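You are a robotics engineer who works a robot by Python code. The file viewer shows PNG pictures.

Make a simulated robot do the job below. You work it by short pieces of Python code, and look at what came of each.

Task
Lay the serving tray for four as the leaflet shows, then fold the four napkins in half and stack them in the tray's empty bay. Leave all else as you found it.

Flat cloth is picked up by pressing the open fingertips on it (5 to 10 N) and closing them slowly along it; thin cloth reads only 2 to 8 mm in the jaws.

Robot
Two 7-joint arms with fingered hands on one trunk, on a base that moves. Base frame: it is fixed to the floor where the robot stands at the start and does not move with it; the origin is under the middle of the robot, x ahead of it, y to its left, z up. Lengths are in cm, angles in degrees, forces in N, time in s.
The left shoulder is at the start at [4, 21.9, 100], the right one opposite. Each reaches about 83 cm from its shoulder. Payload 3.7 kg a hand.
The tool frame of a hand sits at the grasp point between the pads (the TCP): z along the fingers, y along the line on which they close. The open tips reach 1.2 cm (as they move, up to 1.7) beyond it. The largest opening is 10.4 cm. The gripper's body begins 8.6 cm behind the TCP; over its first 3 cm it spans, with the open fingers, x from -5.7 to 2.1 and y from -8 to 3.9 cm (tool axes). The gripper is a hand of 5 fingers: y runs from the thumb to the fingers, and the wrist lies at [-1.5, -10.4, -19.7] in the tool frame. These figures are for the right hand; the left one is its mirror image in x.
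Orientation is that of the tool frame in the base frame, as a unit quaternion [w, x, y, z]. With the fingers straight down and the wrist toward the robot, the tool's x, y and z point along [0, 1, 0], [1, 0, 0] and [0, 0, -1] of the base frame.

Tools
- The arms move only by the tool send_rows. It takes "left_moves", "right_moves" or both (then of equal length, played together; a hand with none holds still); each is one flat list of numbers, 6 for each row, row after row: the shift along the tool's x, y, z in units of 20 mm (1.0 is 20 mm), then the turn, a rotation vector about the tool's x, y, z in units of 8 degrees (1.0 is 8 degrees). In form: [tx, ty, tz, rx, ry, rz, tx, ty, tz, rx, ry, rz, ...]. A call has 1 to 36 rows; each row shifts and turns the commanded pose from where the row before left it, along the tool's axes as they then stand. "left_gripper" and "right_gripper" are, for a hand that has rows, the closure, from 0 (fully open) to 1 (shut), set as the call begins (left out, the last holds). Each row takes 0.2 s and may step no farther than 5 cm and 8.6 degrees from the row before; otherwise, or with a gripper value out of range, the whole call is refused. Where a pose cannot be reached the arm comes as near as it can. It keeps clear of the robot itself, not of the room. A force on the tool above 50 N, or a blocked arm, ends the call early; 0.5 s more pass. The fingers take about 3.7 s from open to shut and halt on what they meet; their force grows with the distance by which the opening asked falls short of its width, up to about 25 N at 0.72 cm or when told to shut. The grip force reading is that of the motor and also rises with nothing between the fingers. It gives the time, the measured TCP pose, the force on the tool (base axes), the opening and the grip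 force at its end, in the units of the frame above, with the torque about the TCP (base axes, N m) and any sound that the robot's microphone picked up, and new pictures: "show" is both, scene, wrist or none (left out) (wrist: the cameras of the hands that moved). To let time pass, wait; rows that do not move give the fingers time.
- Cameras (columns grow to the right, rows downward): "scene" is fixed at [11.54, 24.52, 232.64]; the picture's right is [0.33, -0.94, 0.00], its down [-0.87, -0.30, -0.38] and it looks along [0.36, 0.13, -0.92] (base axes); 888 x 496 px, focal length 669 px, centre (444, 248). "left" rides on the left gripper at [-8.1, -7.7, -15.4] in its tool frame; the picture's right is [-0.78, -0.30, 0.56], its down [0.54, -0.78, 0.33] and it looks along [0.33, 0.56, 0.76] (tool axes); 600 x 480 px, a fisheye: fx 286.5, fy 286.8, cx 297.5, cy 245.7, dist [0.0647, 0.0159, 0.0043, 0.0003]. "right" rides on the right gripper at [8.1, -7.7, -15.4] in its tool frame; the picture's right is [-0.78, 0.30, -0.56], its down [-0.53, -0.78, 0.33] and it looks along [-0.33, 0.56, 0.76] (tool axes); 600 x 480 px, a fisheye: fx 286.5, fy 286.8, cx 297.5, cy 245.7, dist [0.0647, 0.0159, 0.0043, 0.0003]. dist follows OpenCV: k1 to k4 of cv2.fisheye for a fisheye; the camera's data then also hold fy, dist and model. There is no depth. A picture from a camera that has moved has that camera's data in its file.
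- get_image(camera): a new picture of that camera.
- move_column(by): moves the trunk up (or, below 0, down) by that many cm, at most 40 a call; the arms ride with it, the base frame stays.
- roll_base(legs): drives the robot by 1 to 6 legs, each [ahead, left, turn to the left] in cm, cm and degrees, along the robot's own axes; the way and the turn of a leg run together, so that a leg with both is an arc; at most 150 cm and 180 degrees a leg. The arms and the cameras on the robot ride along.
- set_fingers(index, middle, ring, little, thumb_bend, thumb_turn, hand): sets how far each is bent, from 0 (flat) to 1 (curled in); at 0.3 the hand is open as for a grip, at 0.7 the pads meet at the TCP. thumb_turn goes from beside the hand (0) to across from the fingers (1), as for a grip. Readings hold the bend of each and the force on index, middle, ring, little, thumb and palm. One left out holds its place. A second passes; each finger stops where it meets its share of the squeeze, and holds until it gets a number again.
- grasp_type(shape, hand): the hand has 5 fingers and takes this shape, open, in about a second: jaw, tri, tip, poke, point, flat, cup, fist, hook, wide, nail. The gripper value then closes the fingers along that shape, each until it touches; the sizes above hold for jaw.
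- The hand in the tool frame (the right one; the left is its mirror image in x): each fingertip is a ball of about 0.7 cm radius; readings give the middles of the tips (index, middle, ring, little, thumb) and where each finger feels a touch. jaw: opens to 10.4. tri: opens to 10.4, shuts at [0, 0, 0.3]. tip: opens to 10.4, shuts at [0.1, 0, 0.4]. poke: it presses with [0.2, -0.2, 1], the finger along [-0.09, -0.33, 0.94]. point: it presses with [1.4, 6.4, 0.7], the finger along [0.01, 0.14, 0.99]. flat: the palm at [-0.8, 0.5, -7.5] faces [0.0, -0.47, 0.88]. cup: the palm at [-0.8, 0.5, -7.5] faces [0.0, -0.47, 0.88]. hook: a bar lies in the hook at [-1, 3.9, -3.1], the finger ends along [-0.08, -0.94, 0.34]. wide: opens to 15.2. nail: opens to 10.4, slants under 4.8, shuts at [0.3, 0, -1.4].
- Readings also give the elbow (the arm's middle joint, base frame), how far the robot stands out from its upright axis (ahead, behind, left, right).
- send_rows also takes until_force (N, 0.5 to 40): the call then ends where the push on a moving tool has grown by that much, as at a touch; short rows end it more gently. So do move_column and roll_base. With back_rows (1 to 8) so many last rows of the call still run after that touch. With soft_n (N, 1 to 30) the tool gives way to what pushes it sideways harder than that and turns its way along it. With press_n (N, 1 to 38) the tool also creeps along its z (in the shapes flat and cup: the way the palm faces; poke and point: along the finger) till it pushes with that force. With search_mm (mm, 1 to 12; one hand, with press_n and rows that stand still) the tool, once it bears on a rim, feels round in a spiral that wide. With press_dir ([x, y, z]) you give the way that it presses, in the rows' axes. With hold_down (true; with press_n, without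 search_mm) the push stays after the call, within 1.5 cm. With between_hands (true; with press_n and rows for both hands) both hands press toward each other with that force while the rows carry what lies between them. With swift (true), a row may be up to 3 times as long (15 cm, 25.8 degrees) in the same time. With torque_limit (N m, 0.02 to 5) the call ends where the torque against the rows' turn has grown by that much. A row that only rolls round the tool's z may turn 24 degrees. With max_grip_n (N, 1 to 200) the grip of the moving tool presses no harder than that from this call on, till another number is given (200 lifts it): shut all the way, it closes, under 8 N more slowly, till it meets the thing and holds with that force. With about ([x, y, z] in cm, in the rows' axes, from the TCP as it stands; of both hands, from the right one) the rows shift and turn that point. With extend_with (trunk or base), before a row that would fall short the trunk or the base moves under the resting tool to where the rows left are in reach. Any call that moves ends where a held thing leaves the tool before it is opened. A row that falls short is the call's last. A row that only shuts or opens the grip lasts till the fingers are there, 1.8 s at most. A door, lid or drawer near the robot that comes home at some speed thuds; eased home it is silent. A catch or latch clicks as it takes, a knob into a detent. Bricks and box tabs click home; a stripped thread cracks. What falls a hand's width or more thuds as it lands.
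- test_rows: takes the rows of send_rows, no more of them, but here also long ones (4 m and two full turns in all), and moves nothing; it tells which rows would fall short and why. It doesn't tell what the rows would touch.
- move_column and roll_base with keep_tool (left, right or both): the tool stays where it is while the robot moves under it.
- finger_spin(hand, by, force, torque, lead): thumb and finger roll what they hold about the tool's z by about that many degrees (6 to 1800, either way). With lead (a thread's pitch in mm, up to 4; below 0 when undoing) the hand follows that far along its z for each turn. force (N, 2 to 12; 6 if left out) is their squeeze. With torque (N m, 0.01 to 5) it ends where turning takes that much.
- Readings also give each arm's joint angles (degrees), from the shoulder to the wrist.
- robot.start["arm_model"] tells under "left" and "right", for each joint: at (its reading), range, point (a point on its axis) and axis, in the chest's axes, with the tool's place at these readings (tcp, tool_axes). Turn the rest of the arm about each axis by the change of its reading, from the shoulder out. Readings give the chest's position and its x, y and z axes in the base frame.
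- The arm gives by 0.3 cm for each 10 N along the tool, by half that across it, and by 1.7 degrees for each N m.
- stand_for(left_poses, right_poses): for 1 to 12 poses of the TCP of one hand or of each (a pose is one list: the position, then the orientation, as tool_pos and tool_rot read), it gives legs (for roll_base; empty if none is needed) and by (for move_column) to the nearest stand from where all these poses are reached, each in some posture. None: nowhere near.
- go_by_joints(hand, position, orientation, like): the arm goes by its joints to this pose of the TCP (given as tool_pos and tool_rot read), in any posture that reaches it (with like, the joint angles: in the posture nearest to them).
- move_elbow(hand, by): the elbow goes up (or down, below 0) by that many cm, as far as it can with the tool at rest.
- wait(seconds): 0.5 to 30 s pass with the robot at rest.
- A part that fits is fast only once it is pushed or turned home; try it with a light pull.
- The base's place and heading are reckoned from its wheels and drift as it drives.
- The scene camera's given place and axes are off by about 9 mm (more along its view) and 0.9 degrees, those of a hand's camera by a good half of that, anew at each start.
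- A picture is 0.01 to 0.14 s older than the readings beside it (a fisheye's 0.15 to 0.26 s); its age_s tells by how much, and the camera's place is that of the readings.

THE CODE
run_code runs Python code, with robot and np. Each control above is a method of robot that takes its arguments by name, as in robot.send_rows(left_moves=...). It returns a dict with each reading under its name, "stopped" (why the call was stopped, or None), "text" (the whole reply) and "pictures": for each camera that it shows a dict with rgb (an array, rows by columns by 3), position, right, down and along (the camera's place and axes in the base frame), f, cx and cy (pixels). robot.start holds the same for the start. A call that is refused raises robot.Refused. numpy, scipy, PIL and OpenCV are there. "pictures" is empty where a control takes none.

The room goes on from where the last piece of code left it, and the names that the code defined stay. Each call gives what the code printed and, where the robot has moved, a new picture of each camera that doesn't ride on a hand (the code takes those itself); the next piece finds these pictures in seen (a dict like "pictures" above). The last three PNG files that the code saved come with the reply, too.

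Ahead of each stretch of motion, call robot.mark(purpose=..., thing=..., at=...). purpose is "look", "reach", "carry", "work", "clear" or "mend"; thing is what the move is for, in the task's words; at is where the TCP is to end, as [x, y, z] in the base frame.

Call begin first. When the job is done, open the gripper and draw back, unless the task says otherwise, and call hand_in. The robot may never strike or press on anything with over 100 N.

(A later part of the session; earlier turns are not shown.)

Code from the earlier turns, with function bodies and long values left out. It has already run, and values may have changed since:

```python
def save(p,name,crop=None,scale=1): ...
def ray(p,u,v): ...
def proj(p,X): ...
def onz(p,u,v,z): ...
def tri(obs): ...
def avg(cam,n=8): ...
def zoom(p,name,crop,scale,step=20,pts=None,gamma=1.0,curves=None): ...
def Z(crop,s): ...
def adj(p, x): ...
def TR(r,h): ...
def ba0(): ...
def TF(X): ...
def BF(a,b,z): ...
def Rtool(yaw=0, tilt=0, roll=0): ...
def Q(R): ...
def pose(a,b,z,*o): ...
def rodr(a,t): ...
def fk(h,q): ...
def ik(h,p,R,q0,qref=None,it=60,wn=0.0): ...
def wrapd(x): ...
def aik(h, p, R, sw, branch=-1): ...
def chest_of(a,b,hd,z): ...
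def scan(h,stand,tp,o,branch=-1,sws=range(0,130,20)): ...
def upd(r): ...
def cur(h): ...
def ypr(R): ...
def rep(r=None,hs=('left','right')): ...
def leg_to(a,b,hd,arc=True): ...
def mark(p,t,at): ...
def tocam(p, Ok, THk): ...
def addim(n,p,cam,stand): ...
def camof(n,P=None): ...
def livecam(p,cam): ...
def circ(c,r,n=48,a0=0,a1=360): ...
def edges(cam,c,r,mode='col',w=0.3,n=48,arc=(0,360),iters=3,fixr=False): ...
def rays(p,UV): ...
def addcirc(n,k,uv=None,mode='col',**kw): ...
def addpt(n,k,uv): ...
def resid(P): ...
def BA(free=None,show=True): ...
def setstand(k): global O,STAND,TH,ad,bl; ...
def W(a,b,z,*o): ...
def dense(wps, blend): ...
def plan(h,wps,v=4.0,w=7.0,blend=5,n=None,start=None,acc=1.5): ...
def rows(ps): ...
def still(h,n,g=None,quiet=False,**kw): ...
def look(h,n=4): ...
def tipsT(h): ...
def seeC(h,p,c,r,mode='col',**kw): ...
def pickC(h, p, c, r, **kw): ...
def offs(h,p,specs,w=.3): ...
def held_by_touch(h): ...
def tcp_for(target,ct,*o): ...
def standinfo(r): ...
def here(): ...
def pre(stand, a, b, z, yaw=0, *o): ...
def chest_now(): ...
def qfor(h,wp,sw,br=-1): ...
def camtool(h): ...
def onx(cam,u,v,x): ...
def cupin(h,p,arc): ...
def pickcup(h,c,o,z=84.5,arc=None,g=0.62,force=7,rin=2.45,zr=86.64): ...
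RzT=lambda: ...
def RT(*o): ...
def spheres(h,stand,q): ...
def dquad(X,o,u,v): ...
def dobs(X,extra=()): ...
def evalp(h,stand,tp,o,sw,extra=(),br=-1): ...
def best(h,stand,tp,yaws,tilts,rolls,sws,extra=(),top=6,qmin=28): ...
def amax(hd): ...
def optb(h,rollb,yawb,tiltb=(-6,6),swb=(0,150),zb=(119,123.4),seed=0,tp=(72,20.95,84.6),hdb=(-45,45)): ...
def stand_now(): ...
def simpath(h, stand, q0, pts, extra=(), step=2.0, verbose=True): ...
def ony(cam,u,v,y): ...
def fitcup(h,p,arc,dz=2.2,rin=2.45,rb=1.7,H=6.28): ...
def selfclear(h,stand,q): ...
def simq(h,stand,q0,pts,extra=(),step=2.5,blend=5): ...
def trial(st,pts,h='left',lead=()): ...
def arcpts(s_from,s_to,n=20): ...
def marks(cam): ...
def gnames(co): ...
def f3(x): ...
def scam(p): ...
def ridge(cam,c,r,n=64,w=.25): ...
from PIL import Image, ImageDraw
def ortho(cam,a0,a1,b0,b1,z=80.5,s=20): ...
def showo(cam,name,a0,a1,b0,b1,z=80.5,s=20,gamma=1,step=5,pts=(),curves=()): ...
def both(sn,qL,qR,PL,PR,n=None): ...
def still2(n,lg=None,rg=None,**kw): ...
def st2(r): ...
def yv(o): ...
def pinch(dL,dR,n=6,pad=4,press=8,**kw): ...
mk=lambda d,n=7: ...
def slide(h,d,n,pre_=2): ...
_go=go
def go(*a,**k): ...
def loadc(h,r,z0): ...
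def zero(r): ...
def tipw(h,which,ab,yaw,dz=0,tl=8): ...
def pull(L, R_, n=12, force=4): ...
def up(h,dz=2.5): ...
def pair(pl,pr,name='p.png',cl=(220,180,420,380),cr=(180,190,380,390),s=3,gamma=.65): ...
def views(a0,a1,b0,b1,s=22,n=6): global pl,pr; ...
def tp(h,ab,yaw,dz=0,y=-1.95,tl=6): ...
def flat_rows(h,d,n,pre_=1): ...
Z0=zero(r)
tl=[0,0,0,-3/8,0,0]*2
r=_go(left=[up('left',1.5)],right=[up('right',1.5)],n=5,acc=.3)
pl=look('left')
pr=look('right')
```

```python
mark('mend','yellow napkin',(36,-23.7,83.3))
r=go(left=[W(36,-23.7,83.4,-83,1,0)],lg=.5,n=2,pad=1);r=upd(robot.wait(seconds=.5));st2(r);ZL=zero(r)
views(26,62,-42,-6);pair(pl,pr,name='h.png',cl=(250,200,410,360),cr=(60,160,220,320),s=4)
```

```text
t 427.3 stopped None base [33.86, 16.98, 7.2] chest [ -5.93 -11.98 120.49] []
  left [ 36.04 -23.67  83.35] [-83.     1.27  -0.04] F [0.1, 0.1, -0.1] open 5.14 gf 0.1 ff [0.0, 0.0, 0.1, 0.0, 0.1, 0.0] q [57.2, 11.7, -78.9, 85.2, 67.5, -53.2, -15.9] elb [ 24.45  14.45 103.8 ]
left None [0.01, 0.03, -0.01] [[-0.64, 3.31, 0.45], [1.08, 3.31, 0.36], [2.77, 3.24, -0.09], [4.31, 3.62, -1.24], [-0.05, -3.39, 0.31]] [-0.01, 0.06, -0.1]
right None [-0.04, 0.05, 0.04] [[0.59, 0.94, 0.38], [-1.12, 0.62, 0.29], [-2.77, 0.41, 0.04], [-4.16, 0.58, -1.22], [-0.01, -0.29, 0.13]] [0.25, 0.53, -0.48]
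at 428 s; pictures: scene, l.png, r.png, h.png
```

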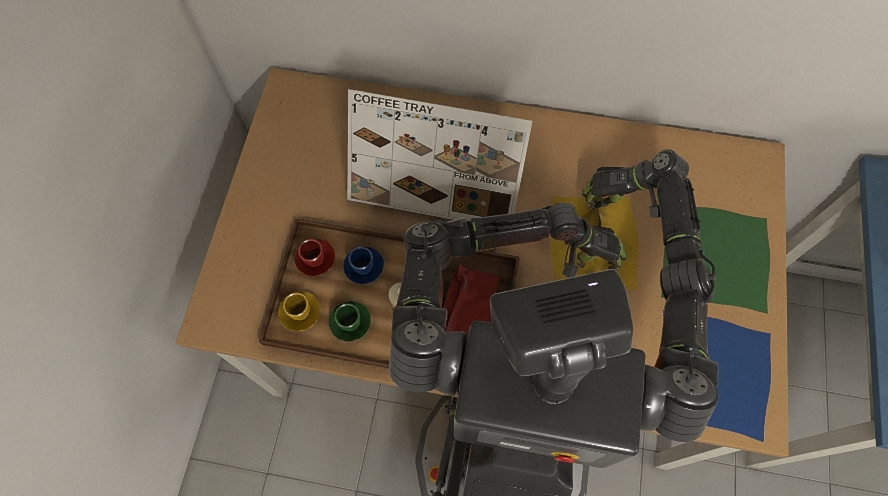

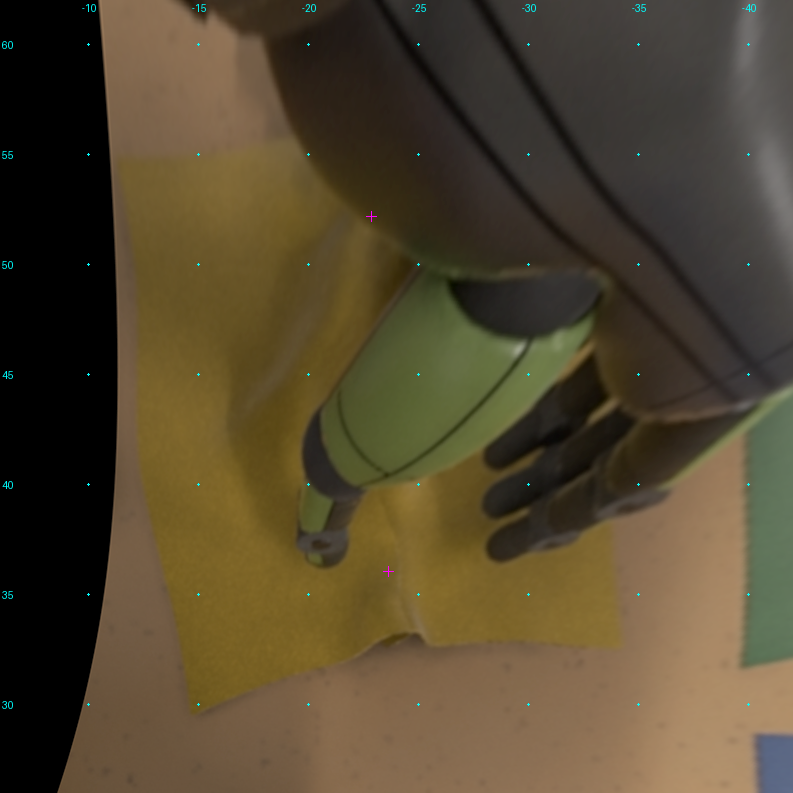

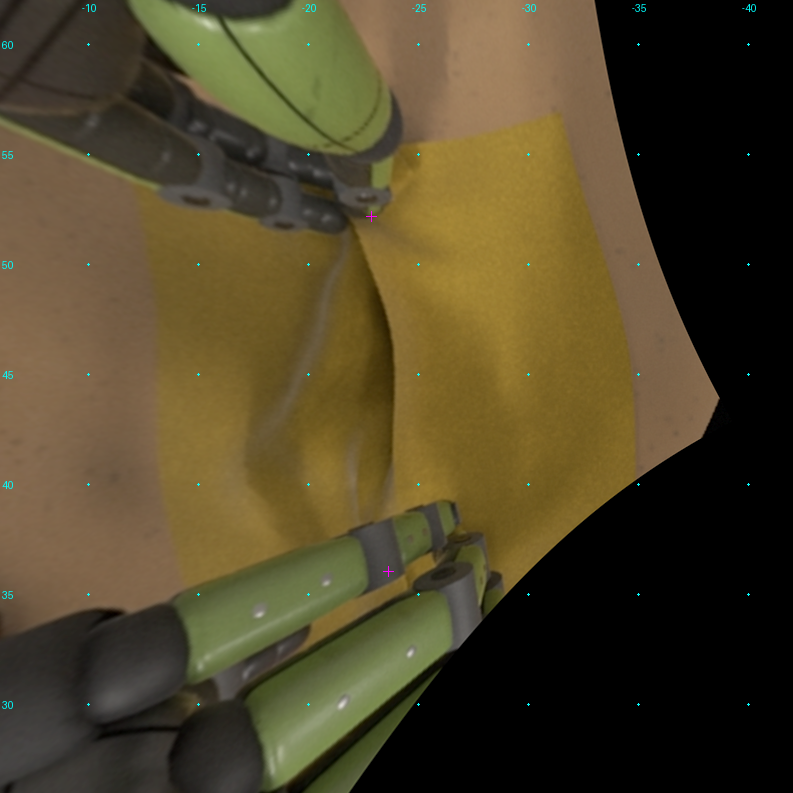

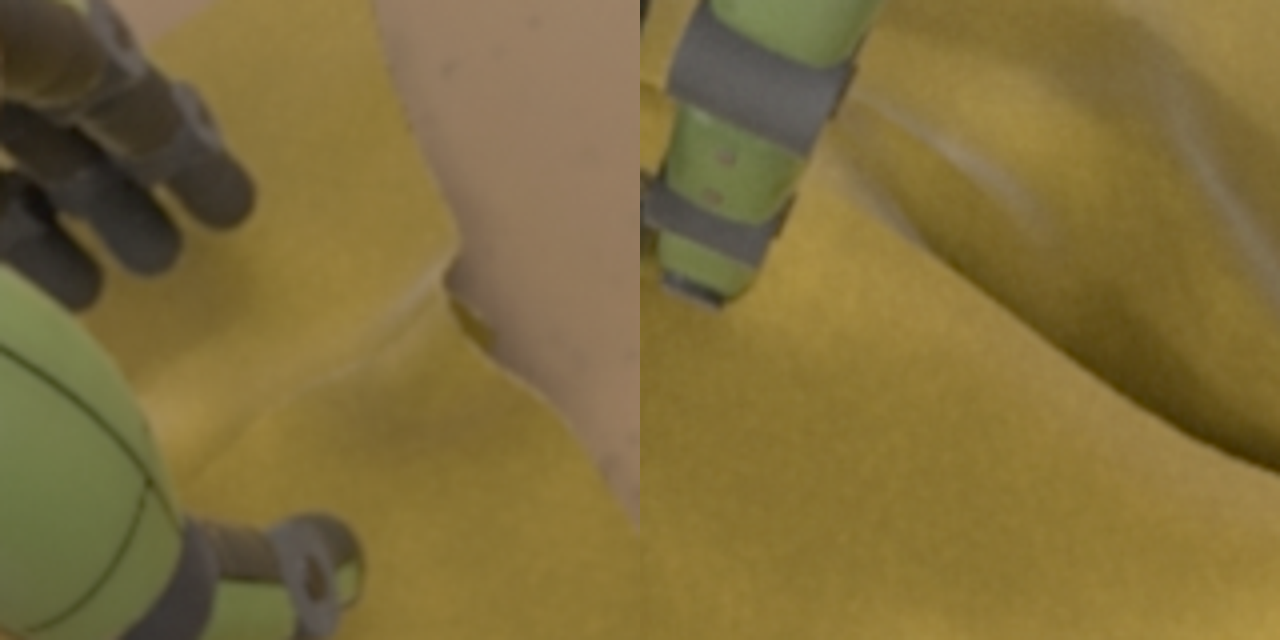

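```python
mark('mend','yellow napkin',(35.4,-23.9,81.3))
r=go(left=[W(35.4,-23.9,82.6,-83,-.3,0)],lg=.58,n=2,pad=1,quiet=True)
r=go(left=[W(35.4,-23.9,81.4,-83,-.3,0)],n=2,quiet=True)
r=upd(robot.send_rows(left_moves=[0.]*18,press_n=6,max_grip_n=7.5));rep(r);st2(r);print(loadc('left',r,ZL))
pl=look('left');pr=look('right');pair(pl,pr,name='h.png',cl=(250,200,410,360),cr=(200,200,360,360),s=4)
```

```text
t 430.6 stopped None base [33.86, 16.98, 7.2] chest [ -6.   -11.96 120.5 ] []
  left [ 35.39 -23.9   81.35] [-83.    -0.33   0.16] F [0.0, 0.3, 5.8] open 4.27 gf 0.0 ff [0.0, 0.0, 0.0, 0.1, 0.6, 0.0] q [55.9, 10.4, -80.3, 83.4, 65.4, -52.8, -15.4] elb [ 24.07  13.68 103.1 ]
  right [ 52.13 -22.88  82.39] [93.09  5.63 -0.06] F [0.2, 0.6, -0.5] open 0.03 gf 7.6 ff [0.0, 0.2, 0.0, 0.0, 0.0, 0.0] q [58.3, 10.6, -36.3, 33.3, 78.4, -81.9, -88.9] elb [ 25.17 -38.66 105.4 ]
left [None, None, None, None, [-0.35, -3.31, 1.27]] [-0.01, 0.01, 0.0] [[-0.63, 2.81, 0.38], [1.05, 2.93, 0.4], [2.68, 3.0, 0.0], [4.34, 3.08, -1.2], [-0.02, -2.81, 0.28]] [0.18, 0.39, 4.57]
right None [-0.04, 0.05, 0.04] [[0.55, 0.73, 0.39], [-1.19, 0.48, 0.32], [-2.69, 0.16, 0.04], [-4.32, 0.43, -1.23], [-0.07, -0.24, 0.17]] [0.22, 0.57, -0.51]
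(np.float64(0.45913082321959864), array([-0.03, -0.25, -5.9 ]))
at 431 s; pictures: scene, h.png
```

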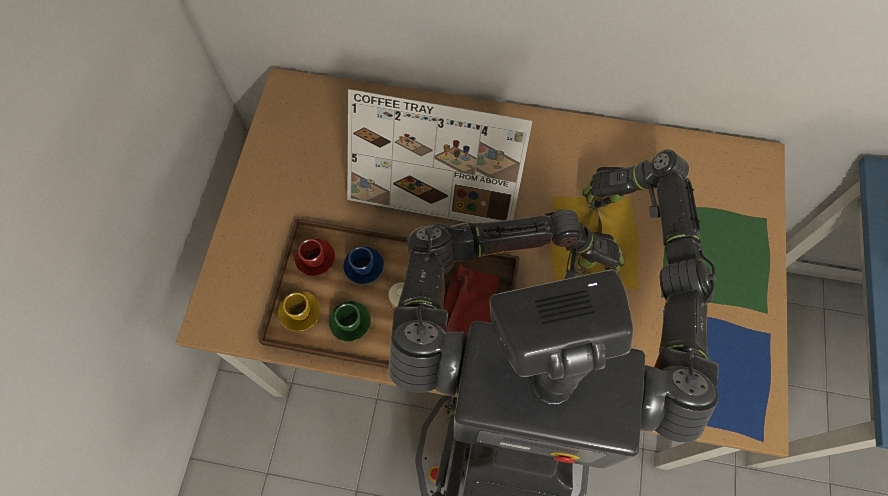

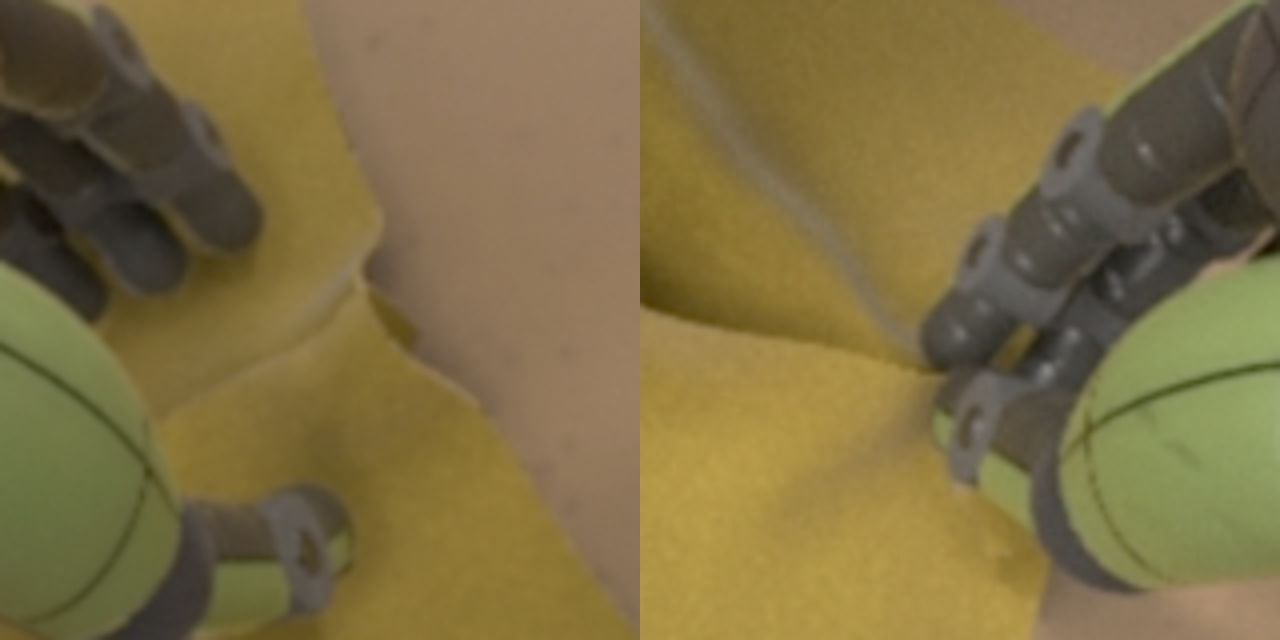

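```python
r=upd(robot.send_rows(left_moves=[0,0,0,-.5/8,0,0]+[0.]*18,left_gripper=.81,press_n=6,max_grip_n=7.5));rep(r,['left']);print(loadc('left',r,ZL))
r=upd(robot.wait(seconds=.5));st2(r)
views(26,62,-42,-6);pair(pl,pr,name='h.png',cl=(250,200,410,360),cr=(200,200,360,360),s=4)
```

```text
t 431.9 stopped None base [33.86, 16.97, 7.2] chest [ -5.96 -12.   120.49] []
  left [ 35.41 -24.02  81.24] [-83.11   0.48   0.17] F [0.7, -1.9, 4.0] open 2.2 gf 8.0 ff [0.0, 0.1, 0.0, 0.0, 0.0, 0.1] q [55.5, 10.6, -80.2, 83.6, 65.4, -51.9, -15.9] elb [ 23.98  13.81 102.89]
(np.float64(1.2150001936385568), array([ 0.1 ,  2.12, -4.08]))
left None [-0.06, 0.02, 0.02] [[-0.64, 1.27, 0.21], [1.07, 1.67, 0.28], [2.7, 1.11, 0.2], [4.32, 1.3, -1.22], [0.04, -1.03, 0.11]] [0.67, -1.88, 3.8]
right None [-0.06, 0.05, 0.05] [[0.55, 0.73, 0.39], [-1.19, 0.48, 0.32], [-2.69, 0.16, 0.04], [-4.32, 0.43, -1.23], [-0.07, -0.24, 0.17]] [0.33, 0.6, -0.29]
at 432 s; pictures: scene, l.png, r.png, h.png
```

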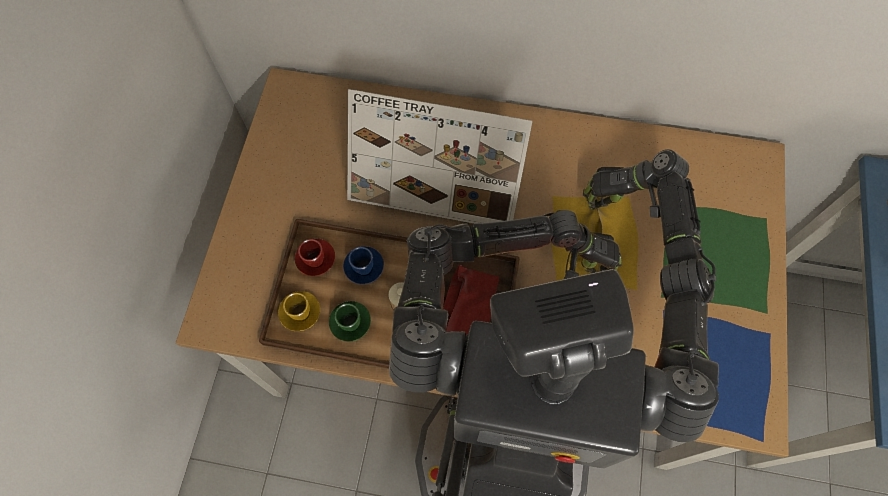

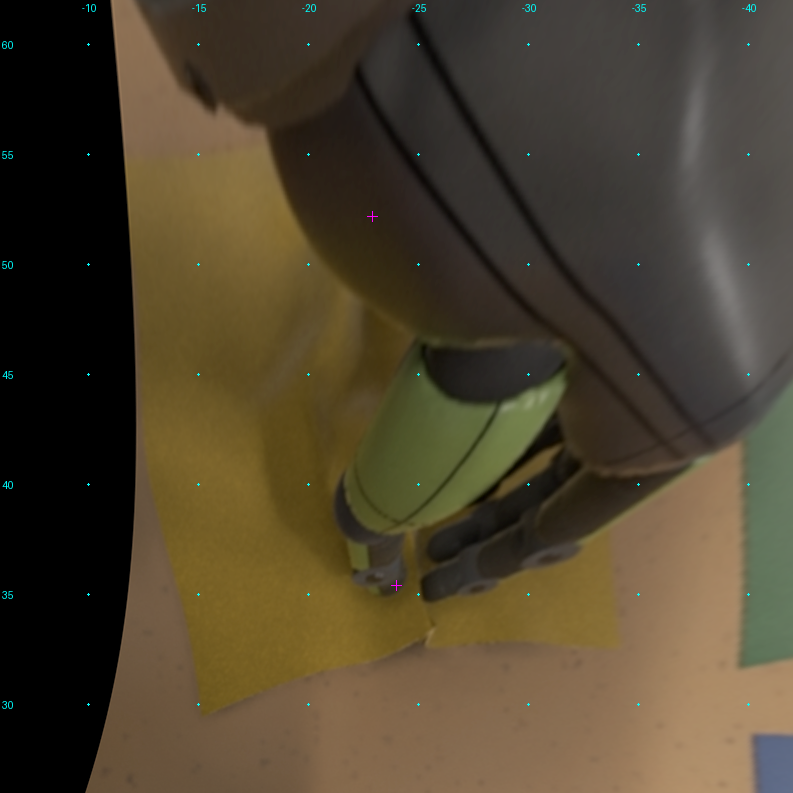

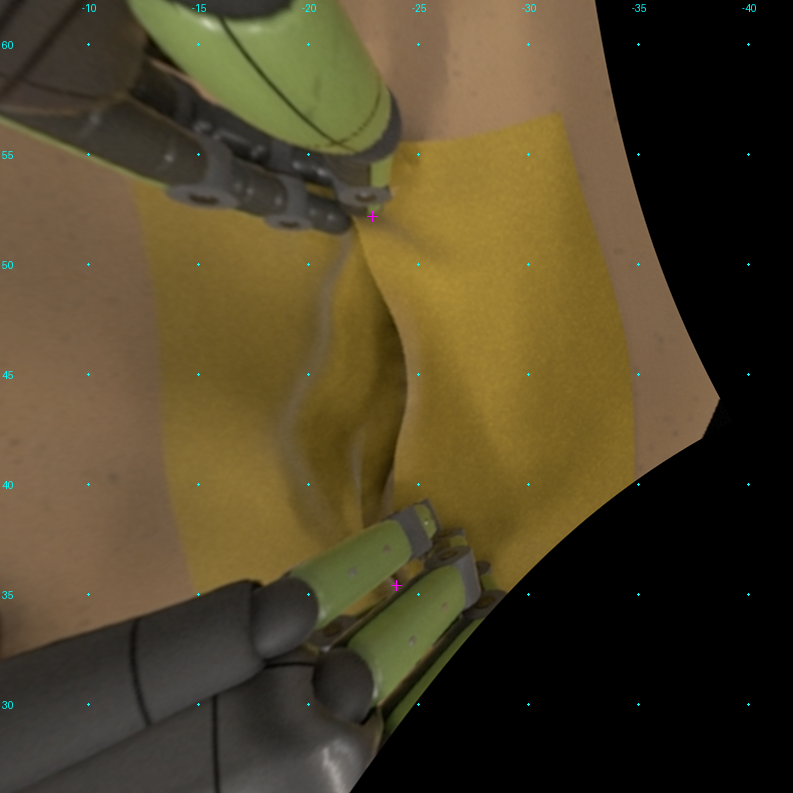

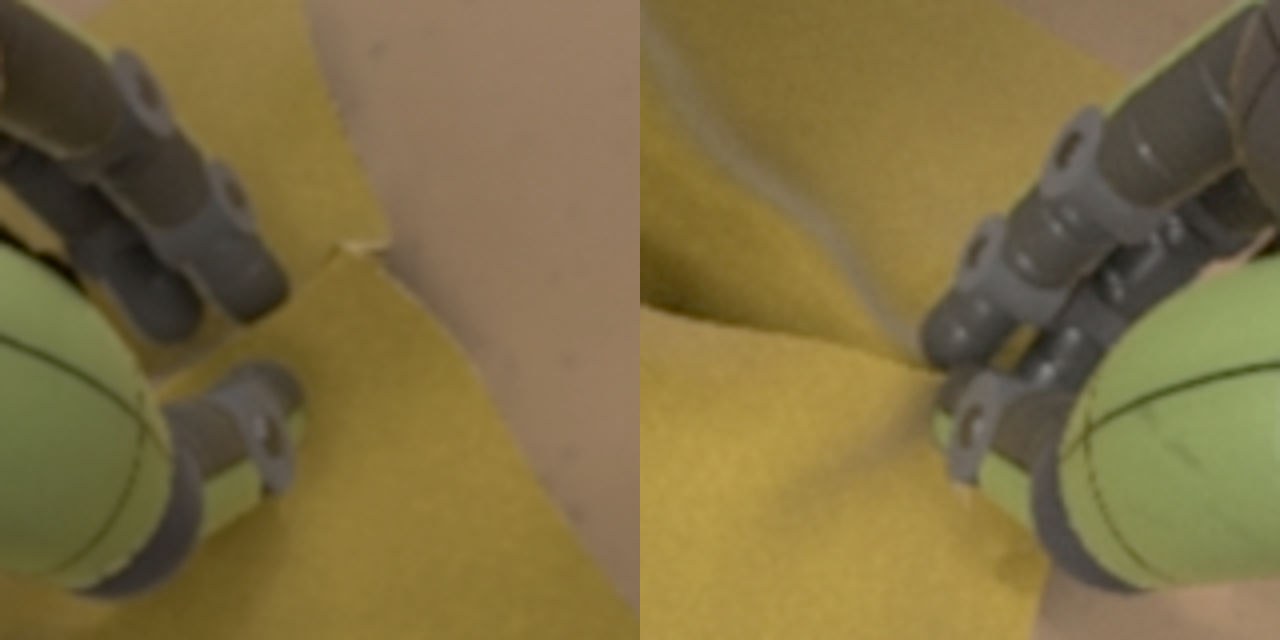

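```python
r=upd(robot.send_rows(left_moves=[0,0,0,-2.5/8,0,0]*2+[0.]*6,press_n=5,max_grip_n=7.5));rep(r,['left']);print(r['left_fingertips'],loadc('left',r,ZL))
pl=look('left');pr=look('right');pair(pl,pr,name='h.png',cl=(250,200,410,360),cr=(200,200,360,360),s=4)
```

```text
t 433.3 stopped None base [33.86, 16.98, 7.3] chest [ -6.01 -11.92 120.5 ] []
  left [ 35.42 -23.89  81.33] [-83.22   5.46   0.25] F [-0.5, -0.1, 5.9] open 1.61 gf 0.3 ff [0.1, 0.1, 0.1, 0.0, 5.9, 0.1] q [53.2, 13.1, -78.7, 85.0, 67.0, -47.6, -19.5] elb [ 23.14  15.22 102.1 ]
[[-0.58, 1.35, 0.33], [1.04, 1.55, 0.3], [2.8, 0.97, 0.04], [4.36, 1.2, -1.29], [-0.04, -1.02, 0.25]] (np.float64(-1.5783236890774943), array([-0.6 ,  0.62, -5.97]))
at 433 s; pictures: scene, h.png
```

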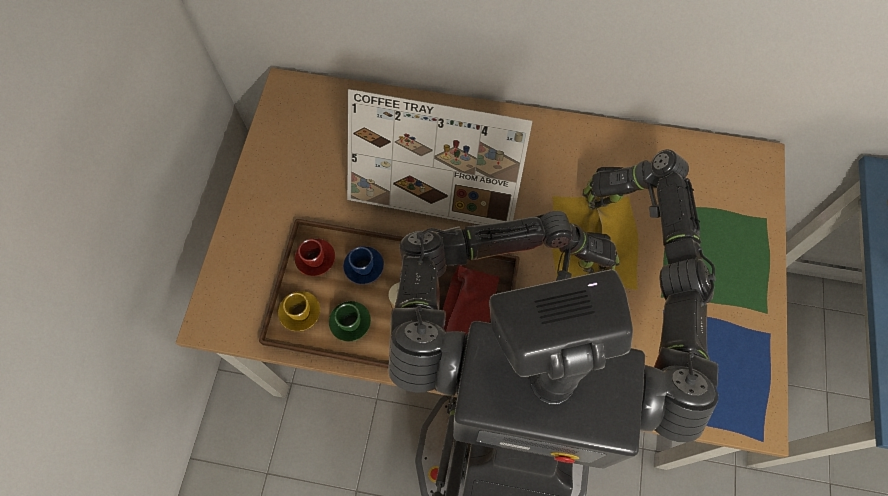

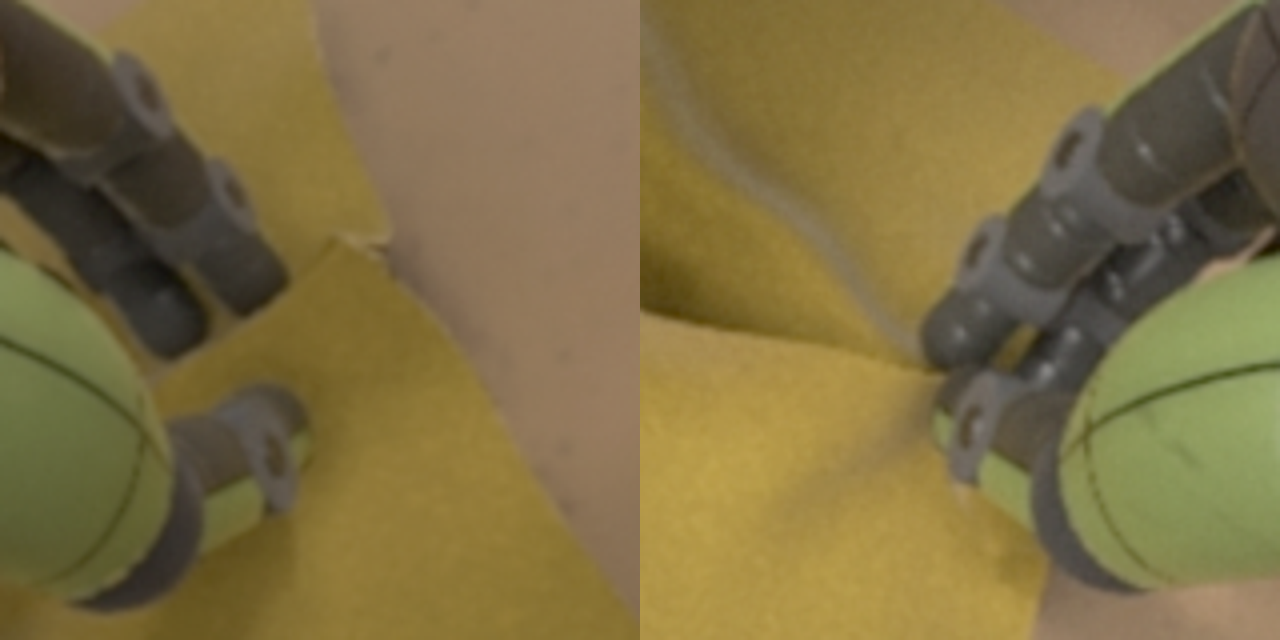

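```python
r=upd(robot.send_rows(left_moves=[0.]*18,left_gripper=1,press_n=5,max_grip_n=7.5));rep(r,['left']);print(r['left_fingertips'],loadc('left',r,ZL))
pl=look('left');pr=look('right');pair(pl,pr,name='h.png',cl=(250,200,410,360),cr=(200,200,360,360),s=4)
```

```text
t 434.4 stopped None base [33.86, 16.98, 7.2] chest [ -5.96 -11.93 120.49] []
  left [ 35.37 -23.84  81.21] [-83.1    5.33   0.14] F [0.2, 1.0, 2.1] open 1.33 gf 7.5 ff [0.0, 0.0, 0.0, 0.1, 1.5, 0.1] q [53.1, 13.2, -78.7, 85.1, 66.8, -47.6, -19.3] elb [ 23.05  15.24 102.  ]
[[-0.62, 0.89, 0.18], [1.14, 1.23, 0.32], [2.78, 0.92, 0.0], [4.29, 1.06, -1.21], [-0.05, -0.62, 0.07]] (np.float64(-0.3259222212530162), array([ 0.32, -0.64, -2.27]))
at 434 s; pictures: scene, h.png
```

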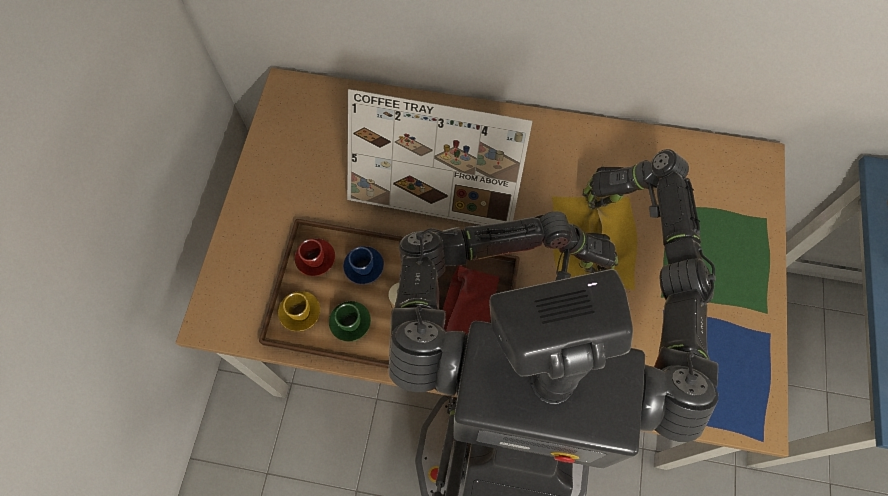

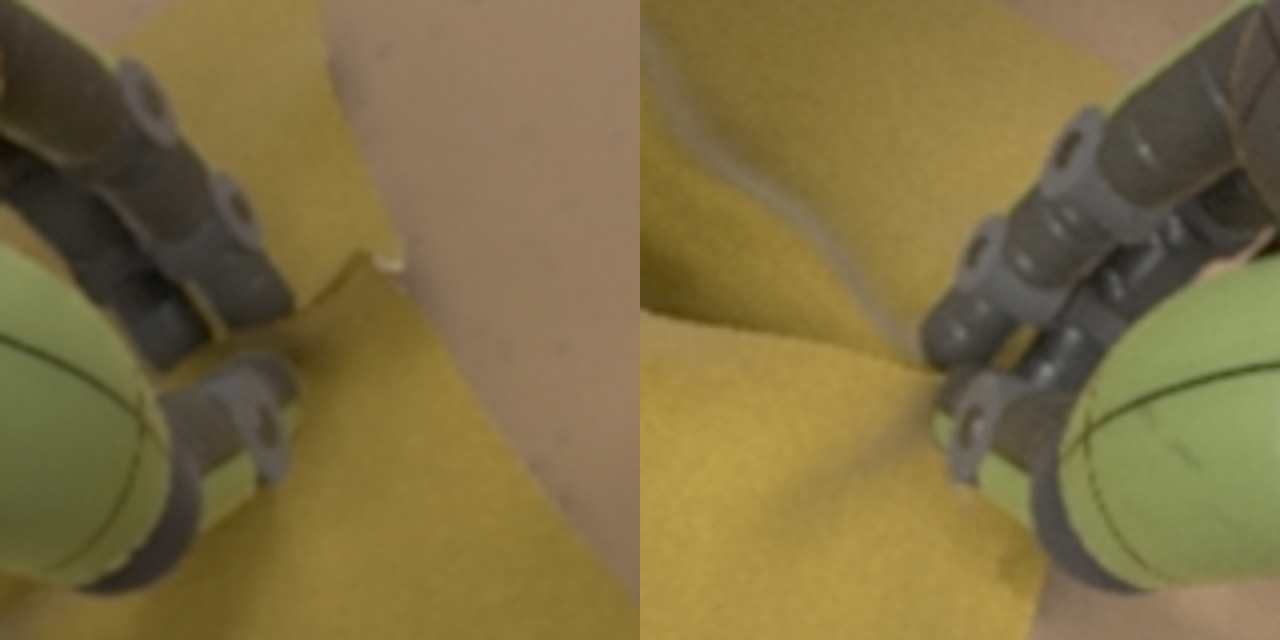

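```python
mark('carry','yellow napkin',(35.4,-23.8,86.5))
r=_go(left=[W(35.4,-23.8,86.5,-83,4,0)],right=[W(52.1,-22.9,86.5,93,4,0)],n=8,acc=.3,max_grip_n=6.5);st2(r)
pl=look('left');pr=look('right');pair(pl,pr,name='p.png',cl=(250,200,410,360),cr=(200,200,360,360),s=4)
Image.fromarray(np.hstack([(255*(np.asarray(p['rgb'])/255.)**.8).astype(np.uint8) for p in (pl,pr)])).save('h.png')
```

```text
t 436.5 stopped stopped in row 8 (right hand): the held thing left the tool; the commanded pose is now the measured one base [33.86, 16.98, 7.2] chest [ -5.93 -11.99 120.49] []
  left [ 35.33 -23.84  86.37] [-83.22   3.68  -0.11] F [0.2, 0.1, -0.5] open 1.15 gf 6.4 ff [0.0, 0.1, 0.0, 0.0, 0.0, 0.1] q [57.9, 13.5, -76.7, 90.4, 67.5, -54.5, -13.4] elb [ 24.58  15.35 104.29]
  right [ 52.09 -23.    86.49] [93.09  3.9  -0.13] F [0.3, 0.4, -0.3] open 0.0 gf 6.0 ff [0.1, 0.1, 0.1, 0.0, 0.0, 0.0] q [58.5, 13.3, -36.4, 43.6, 77.3, -85.6, -80.4] elb [ 24.98 -40.05 105.71]
left None [-0.02, 0.05, -0.02] [[-0.62, 0.89, 0.18], [1.14, 1.23, 0.32], [2.9, 0.81, -0.01], [4.28, 0.84, -1.19], [-0.05, -0.62, 0.07]] None
right None [-0.03, 0.05, 0.03] [[0.58, 0.66, 0.39], [-1.19, 0.48, 0.32], [-2.68, 0.3, 0.01], [-4.32, 0.48, -1.22], [-0.08, -0.25, 0.07]] None
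at 437 s; pictures: scene, p.png, h.png
```

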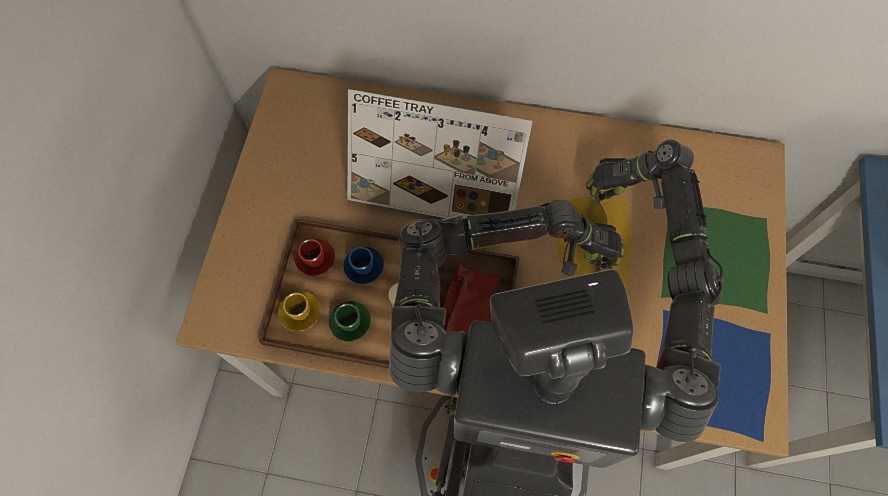

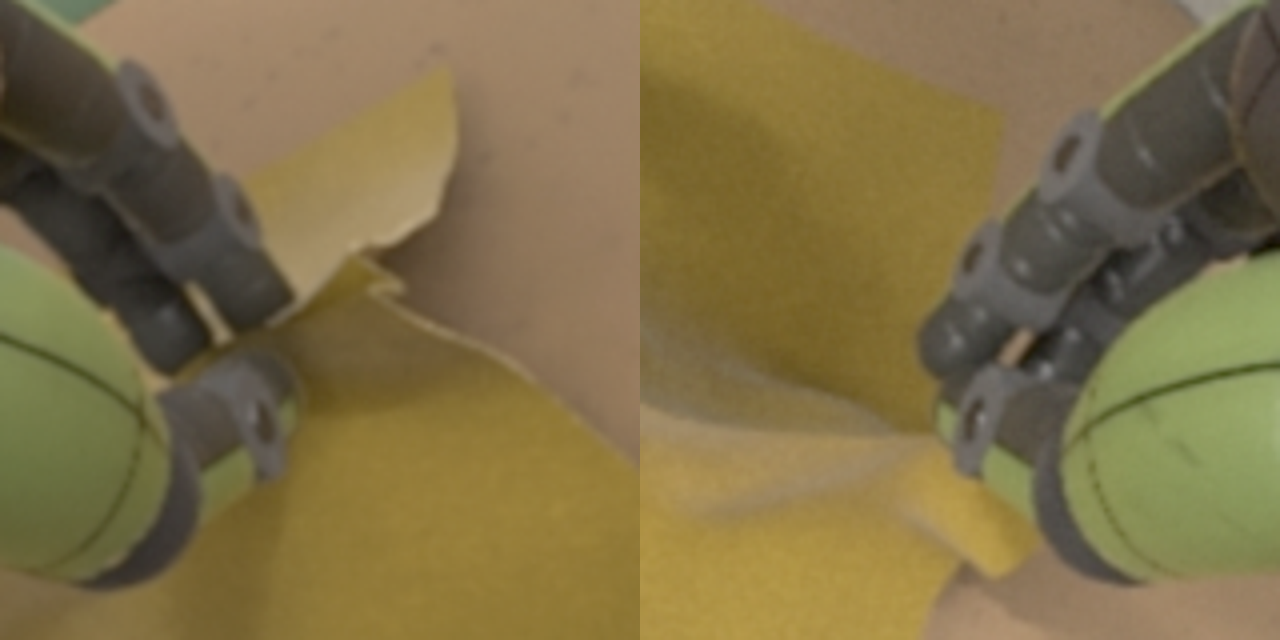

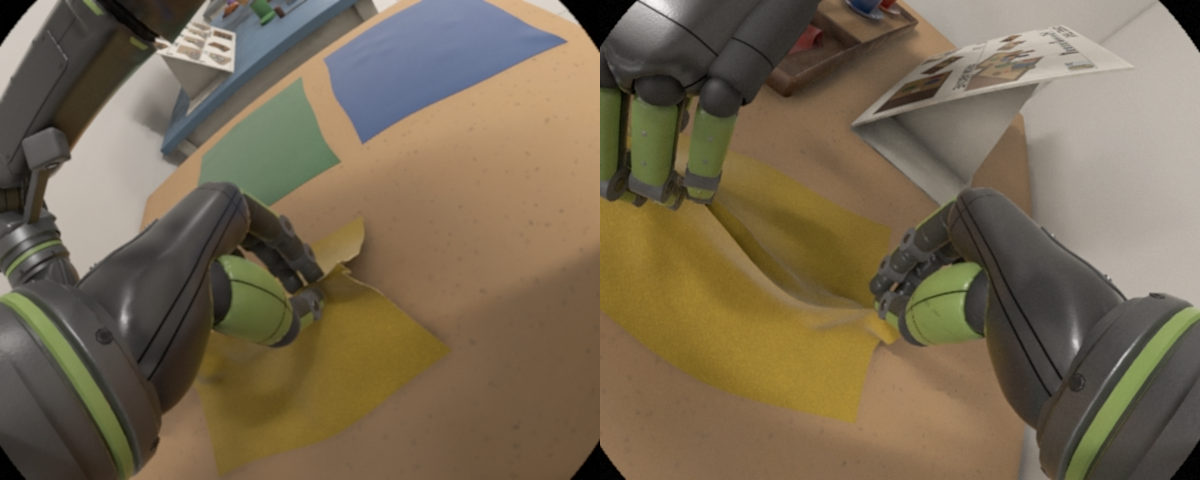

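```python
mark('mend','yellow napkin',(51.8,-23,85.5))
r=go(right=[W(51.8,-23,85.8,93,1,0)],rg=.5,n=2,pad=1);r=upd(robot.wait(seconds=.5));st2(r);ZR=zero(r)
views(26,62,-42,-6);pair(pl,pr,name='h.png',cl=(130,300,330,480),cr=(160,220,360,400),s=3)
ps=avg('scene',6);showo(scam(ps),'l.png',26,62,-42,-6,z=80.5,s=22,gamma=.8)
```

```text
t 437.8 stopped None base [33.86, 16.98, 7.2] chest [ -5.93 -11.98 120.49] []
  right [ 51.79 -23.    85.83] [93.08  1.16  0.12] F [0.4, 0.5, -0.1] open 5.08 gf 0.0 ff [0.0, 0.0, 0.1, 0.1, 0.0, 0.0] q [58.2, 13.3, -37.9, 45.0, 75.4, -85.4, -78.6] elb [ 24.9  -40.07 105.48]
left None [0.03, 0.07, -0.03] [[-0.62, 0.89, 0.18], [1.14, 1.23, 0.32], [2.9, 0.81, -0.01], [4.28, 0.84, -1.19], [-0.05, -0.62, 0.07]] [0.35, -0.06, -0.43]
right None [-0.04, 0.06, 0.05] [[0.58, 3.34, 0.43], [-1.14, 3.22, 0.39], [-2.76, 3.34, 0.11], [-4.2, 3.43, -1.21], [0.01, -3.41, 0.29]] [0.44, 0.4, -0.22]
at 438 s; pictures: scene, r.png, h.png, l.png
```

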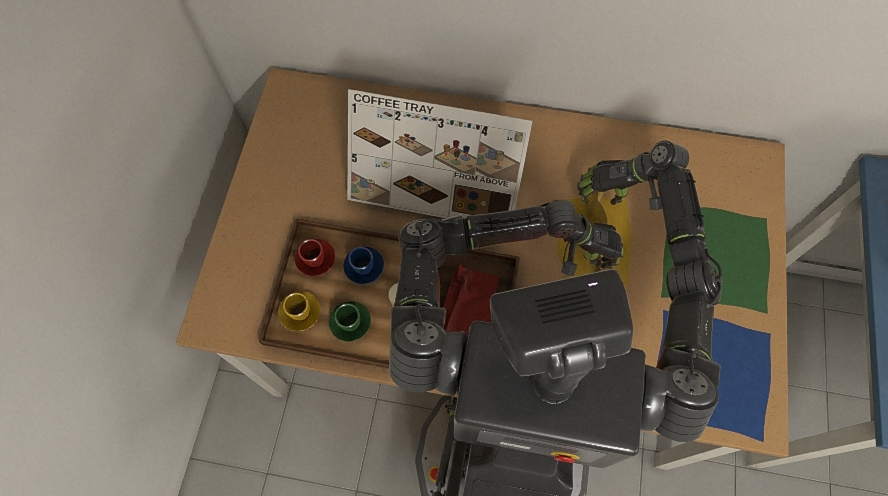

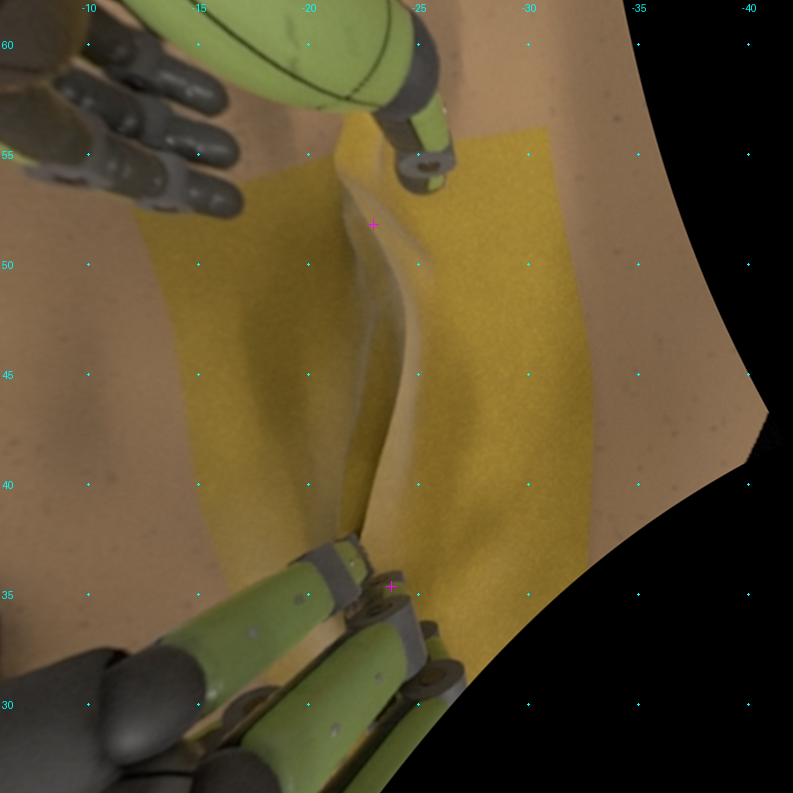

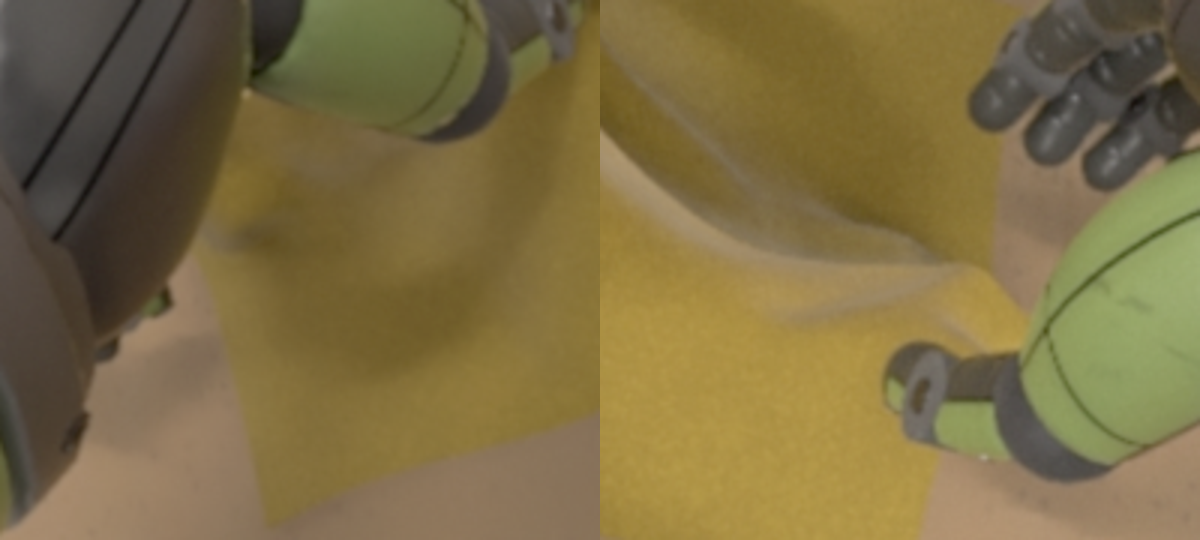

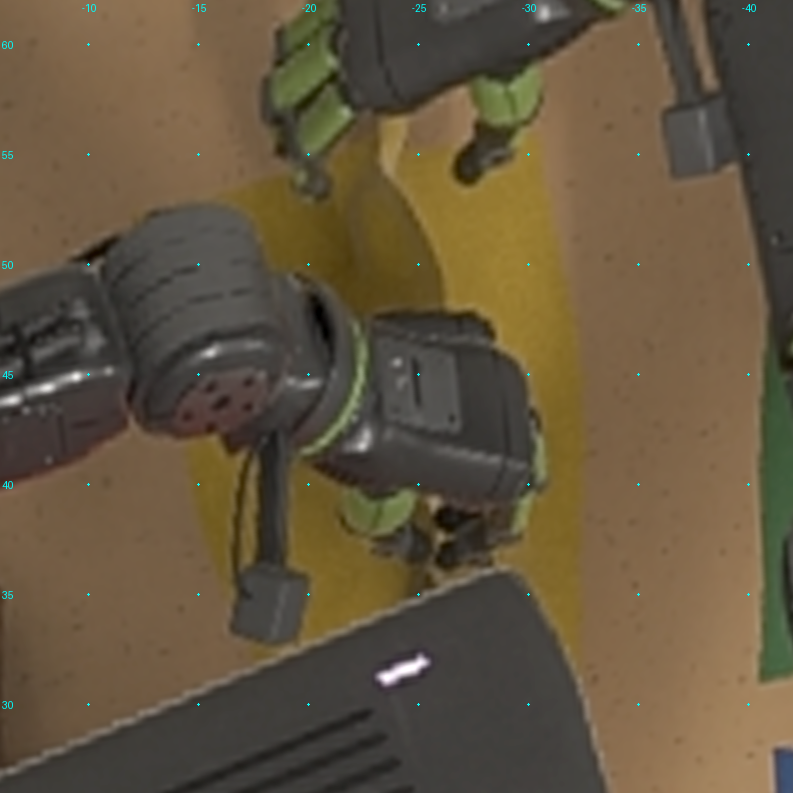

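```python
mark('reach','yellow napkin',(52.2,-22.7,82.1))
r=go(right=[W(52.2,-22.7,82.1,93,1.5,0)],n=4,acc=.6)
pr=look('right');zoom(pr['rgb'],160,200,380,420,3,'p.png') if False else None
pair(pr,pr,name='p.png',cl=(160,200,380,420),cr=(230,240,340,350),s=3)
```

```text
t 439.4 stopped None base [33.86, 16.98, 7.2] chest [ -5.93 -11.97 120.49] []
  right [ 52.24 -22.7   82.03] [93.19  1.06  0.25] F [0.4, 0.4, -0.2] open 5.11 gf 0.1 ff [0.0, 0.0, 0.1, 0.1, 0.0, 0.0] q [58.7, 9.7, -38.0, 34.5, 74.7, -81.5, -85.9] elb [ 25.33 -38.11 105.52]
at 439 s; pictures: scene, p.png
```

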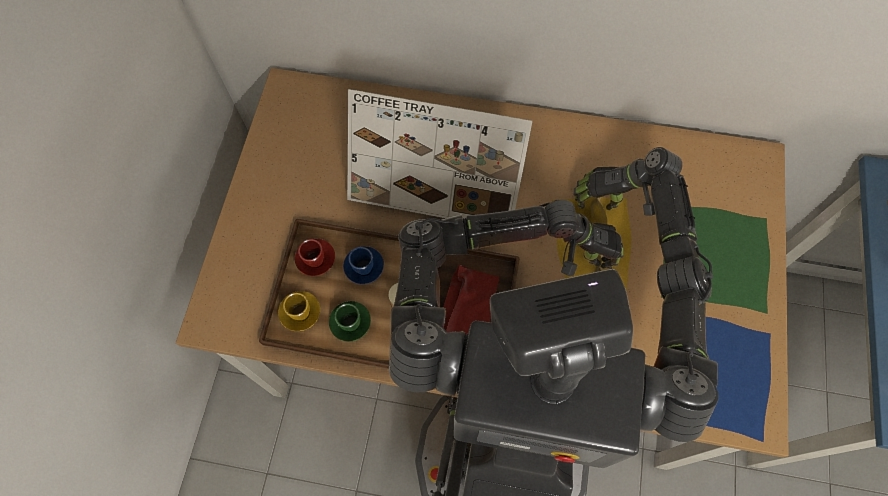

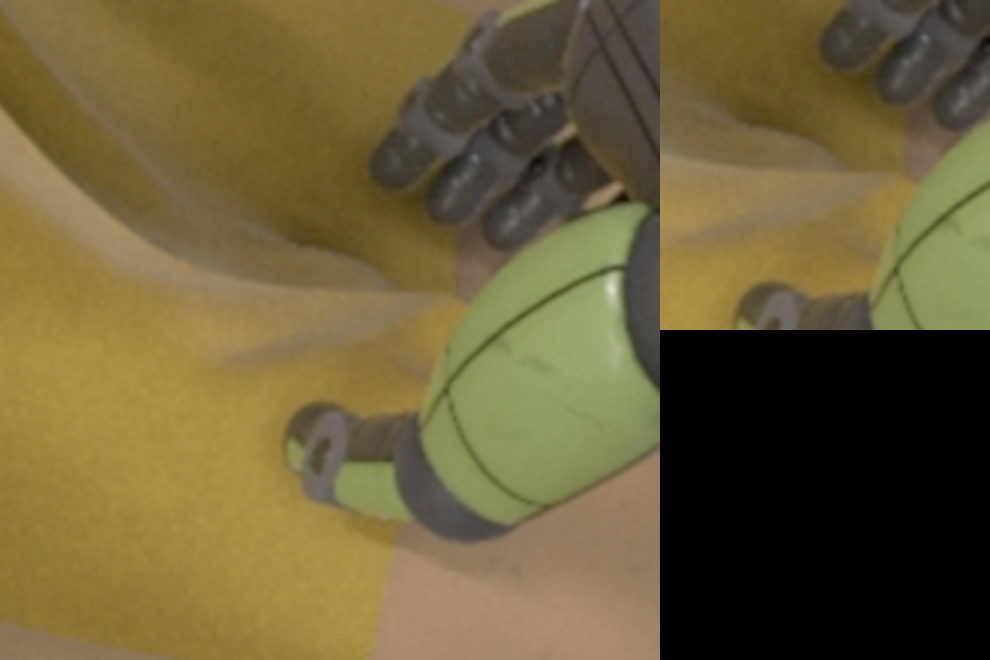

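```python
c=livecam(pr,'R');print({k:(np.round(v,2) if k!='rgb' and not isinstance(v,(str,type(None))) else None) for k,v in c.items()} if isinstance(c,dict) else c)
print(onz(c,303.3,297,80.25), onz(c,313,299,80.25))
showo(c,'r.png',44,60,-32,-12,z=80.25,s=40,gamma=.8,pts=[TF(cur('right')[0])],step=2)
```

```text
{'position': array([ 44.94, -31.29,  97.92]), 'right': array([0.76, 0.32, 0.56]), 'down': array([ 0.57, -0.74, -0.35]), 'along': array([ 0.3 ,  0.59, -0.75]), 'f': np.float64(286.5), 'cx': np.float64(297.5), 'cy': np.float64(245.7), 'fy': np.float64(286.8), 'dist': array([0.06, 0.02, 0.  , 0.  ]), 'model': None, 'age_s': np.float64(0.18), 'rgb': None}
[ 54.3  -21.08  80.25] [ 55.18 -20.73  80.25]
at 439 s; pictures: r.png
```

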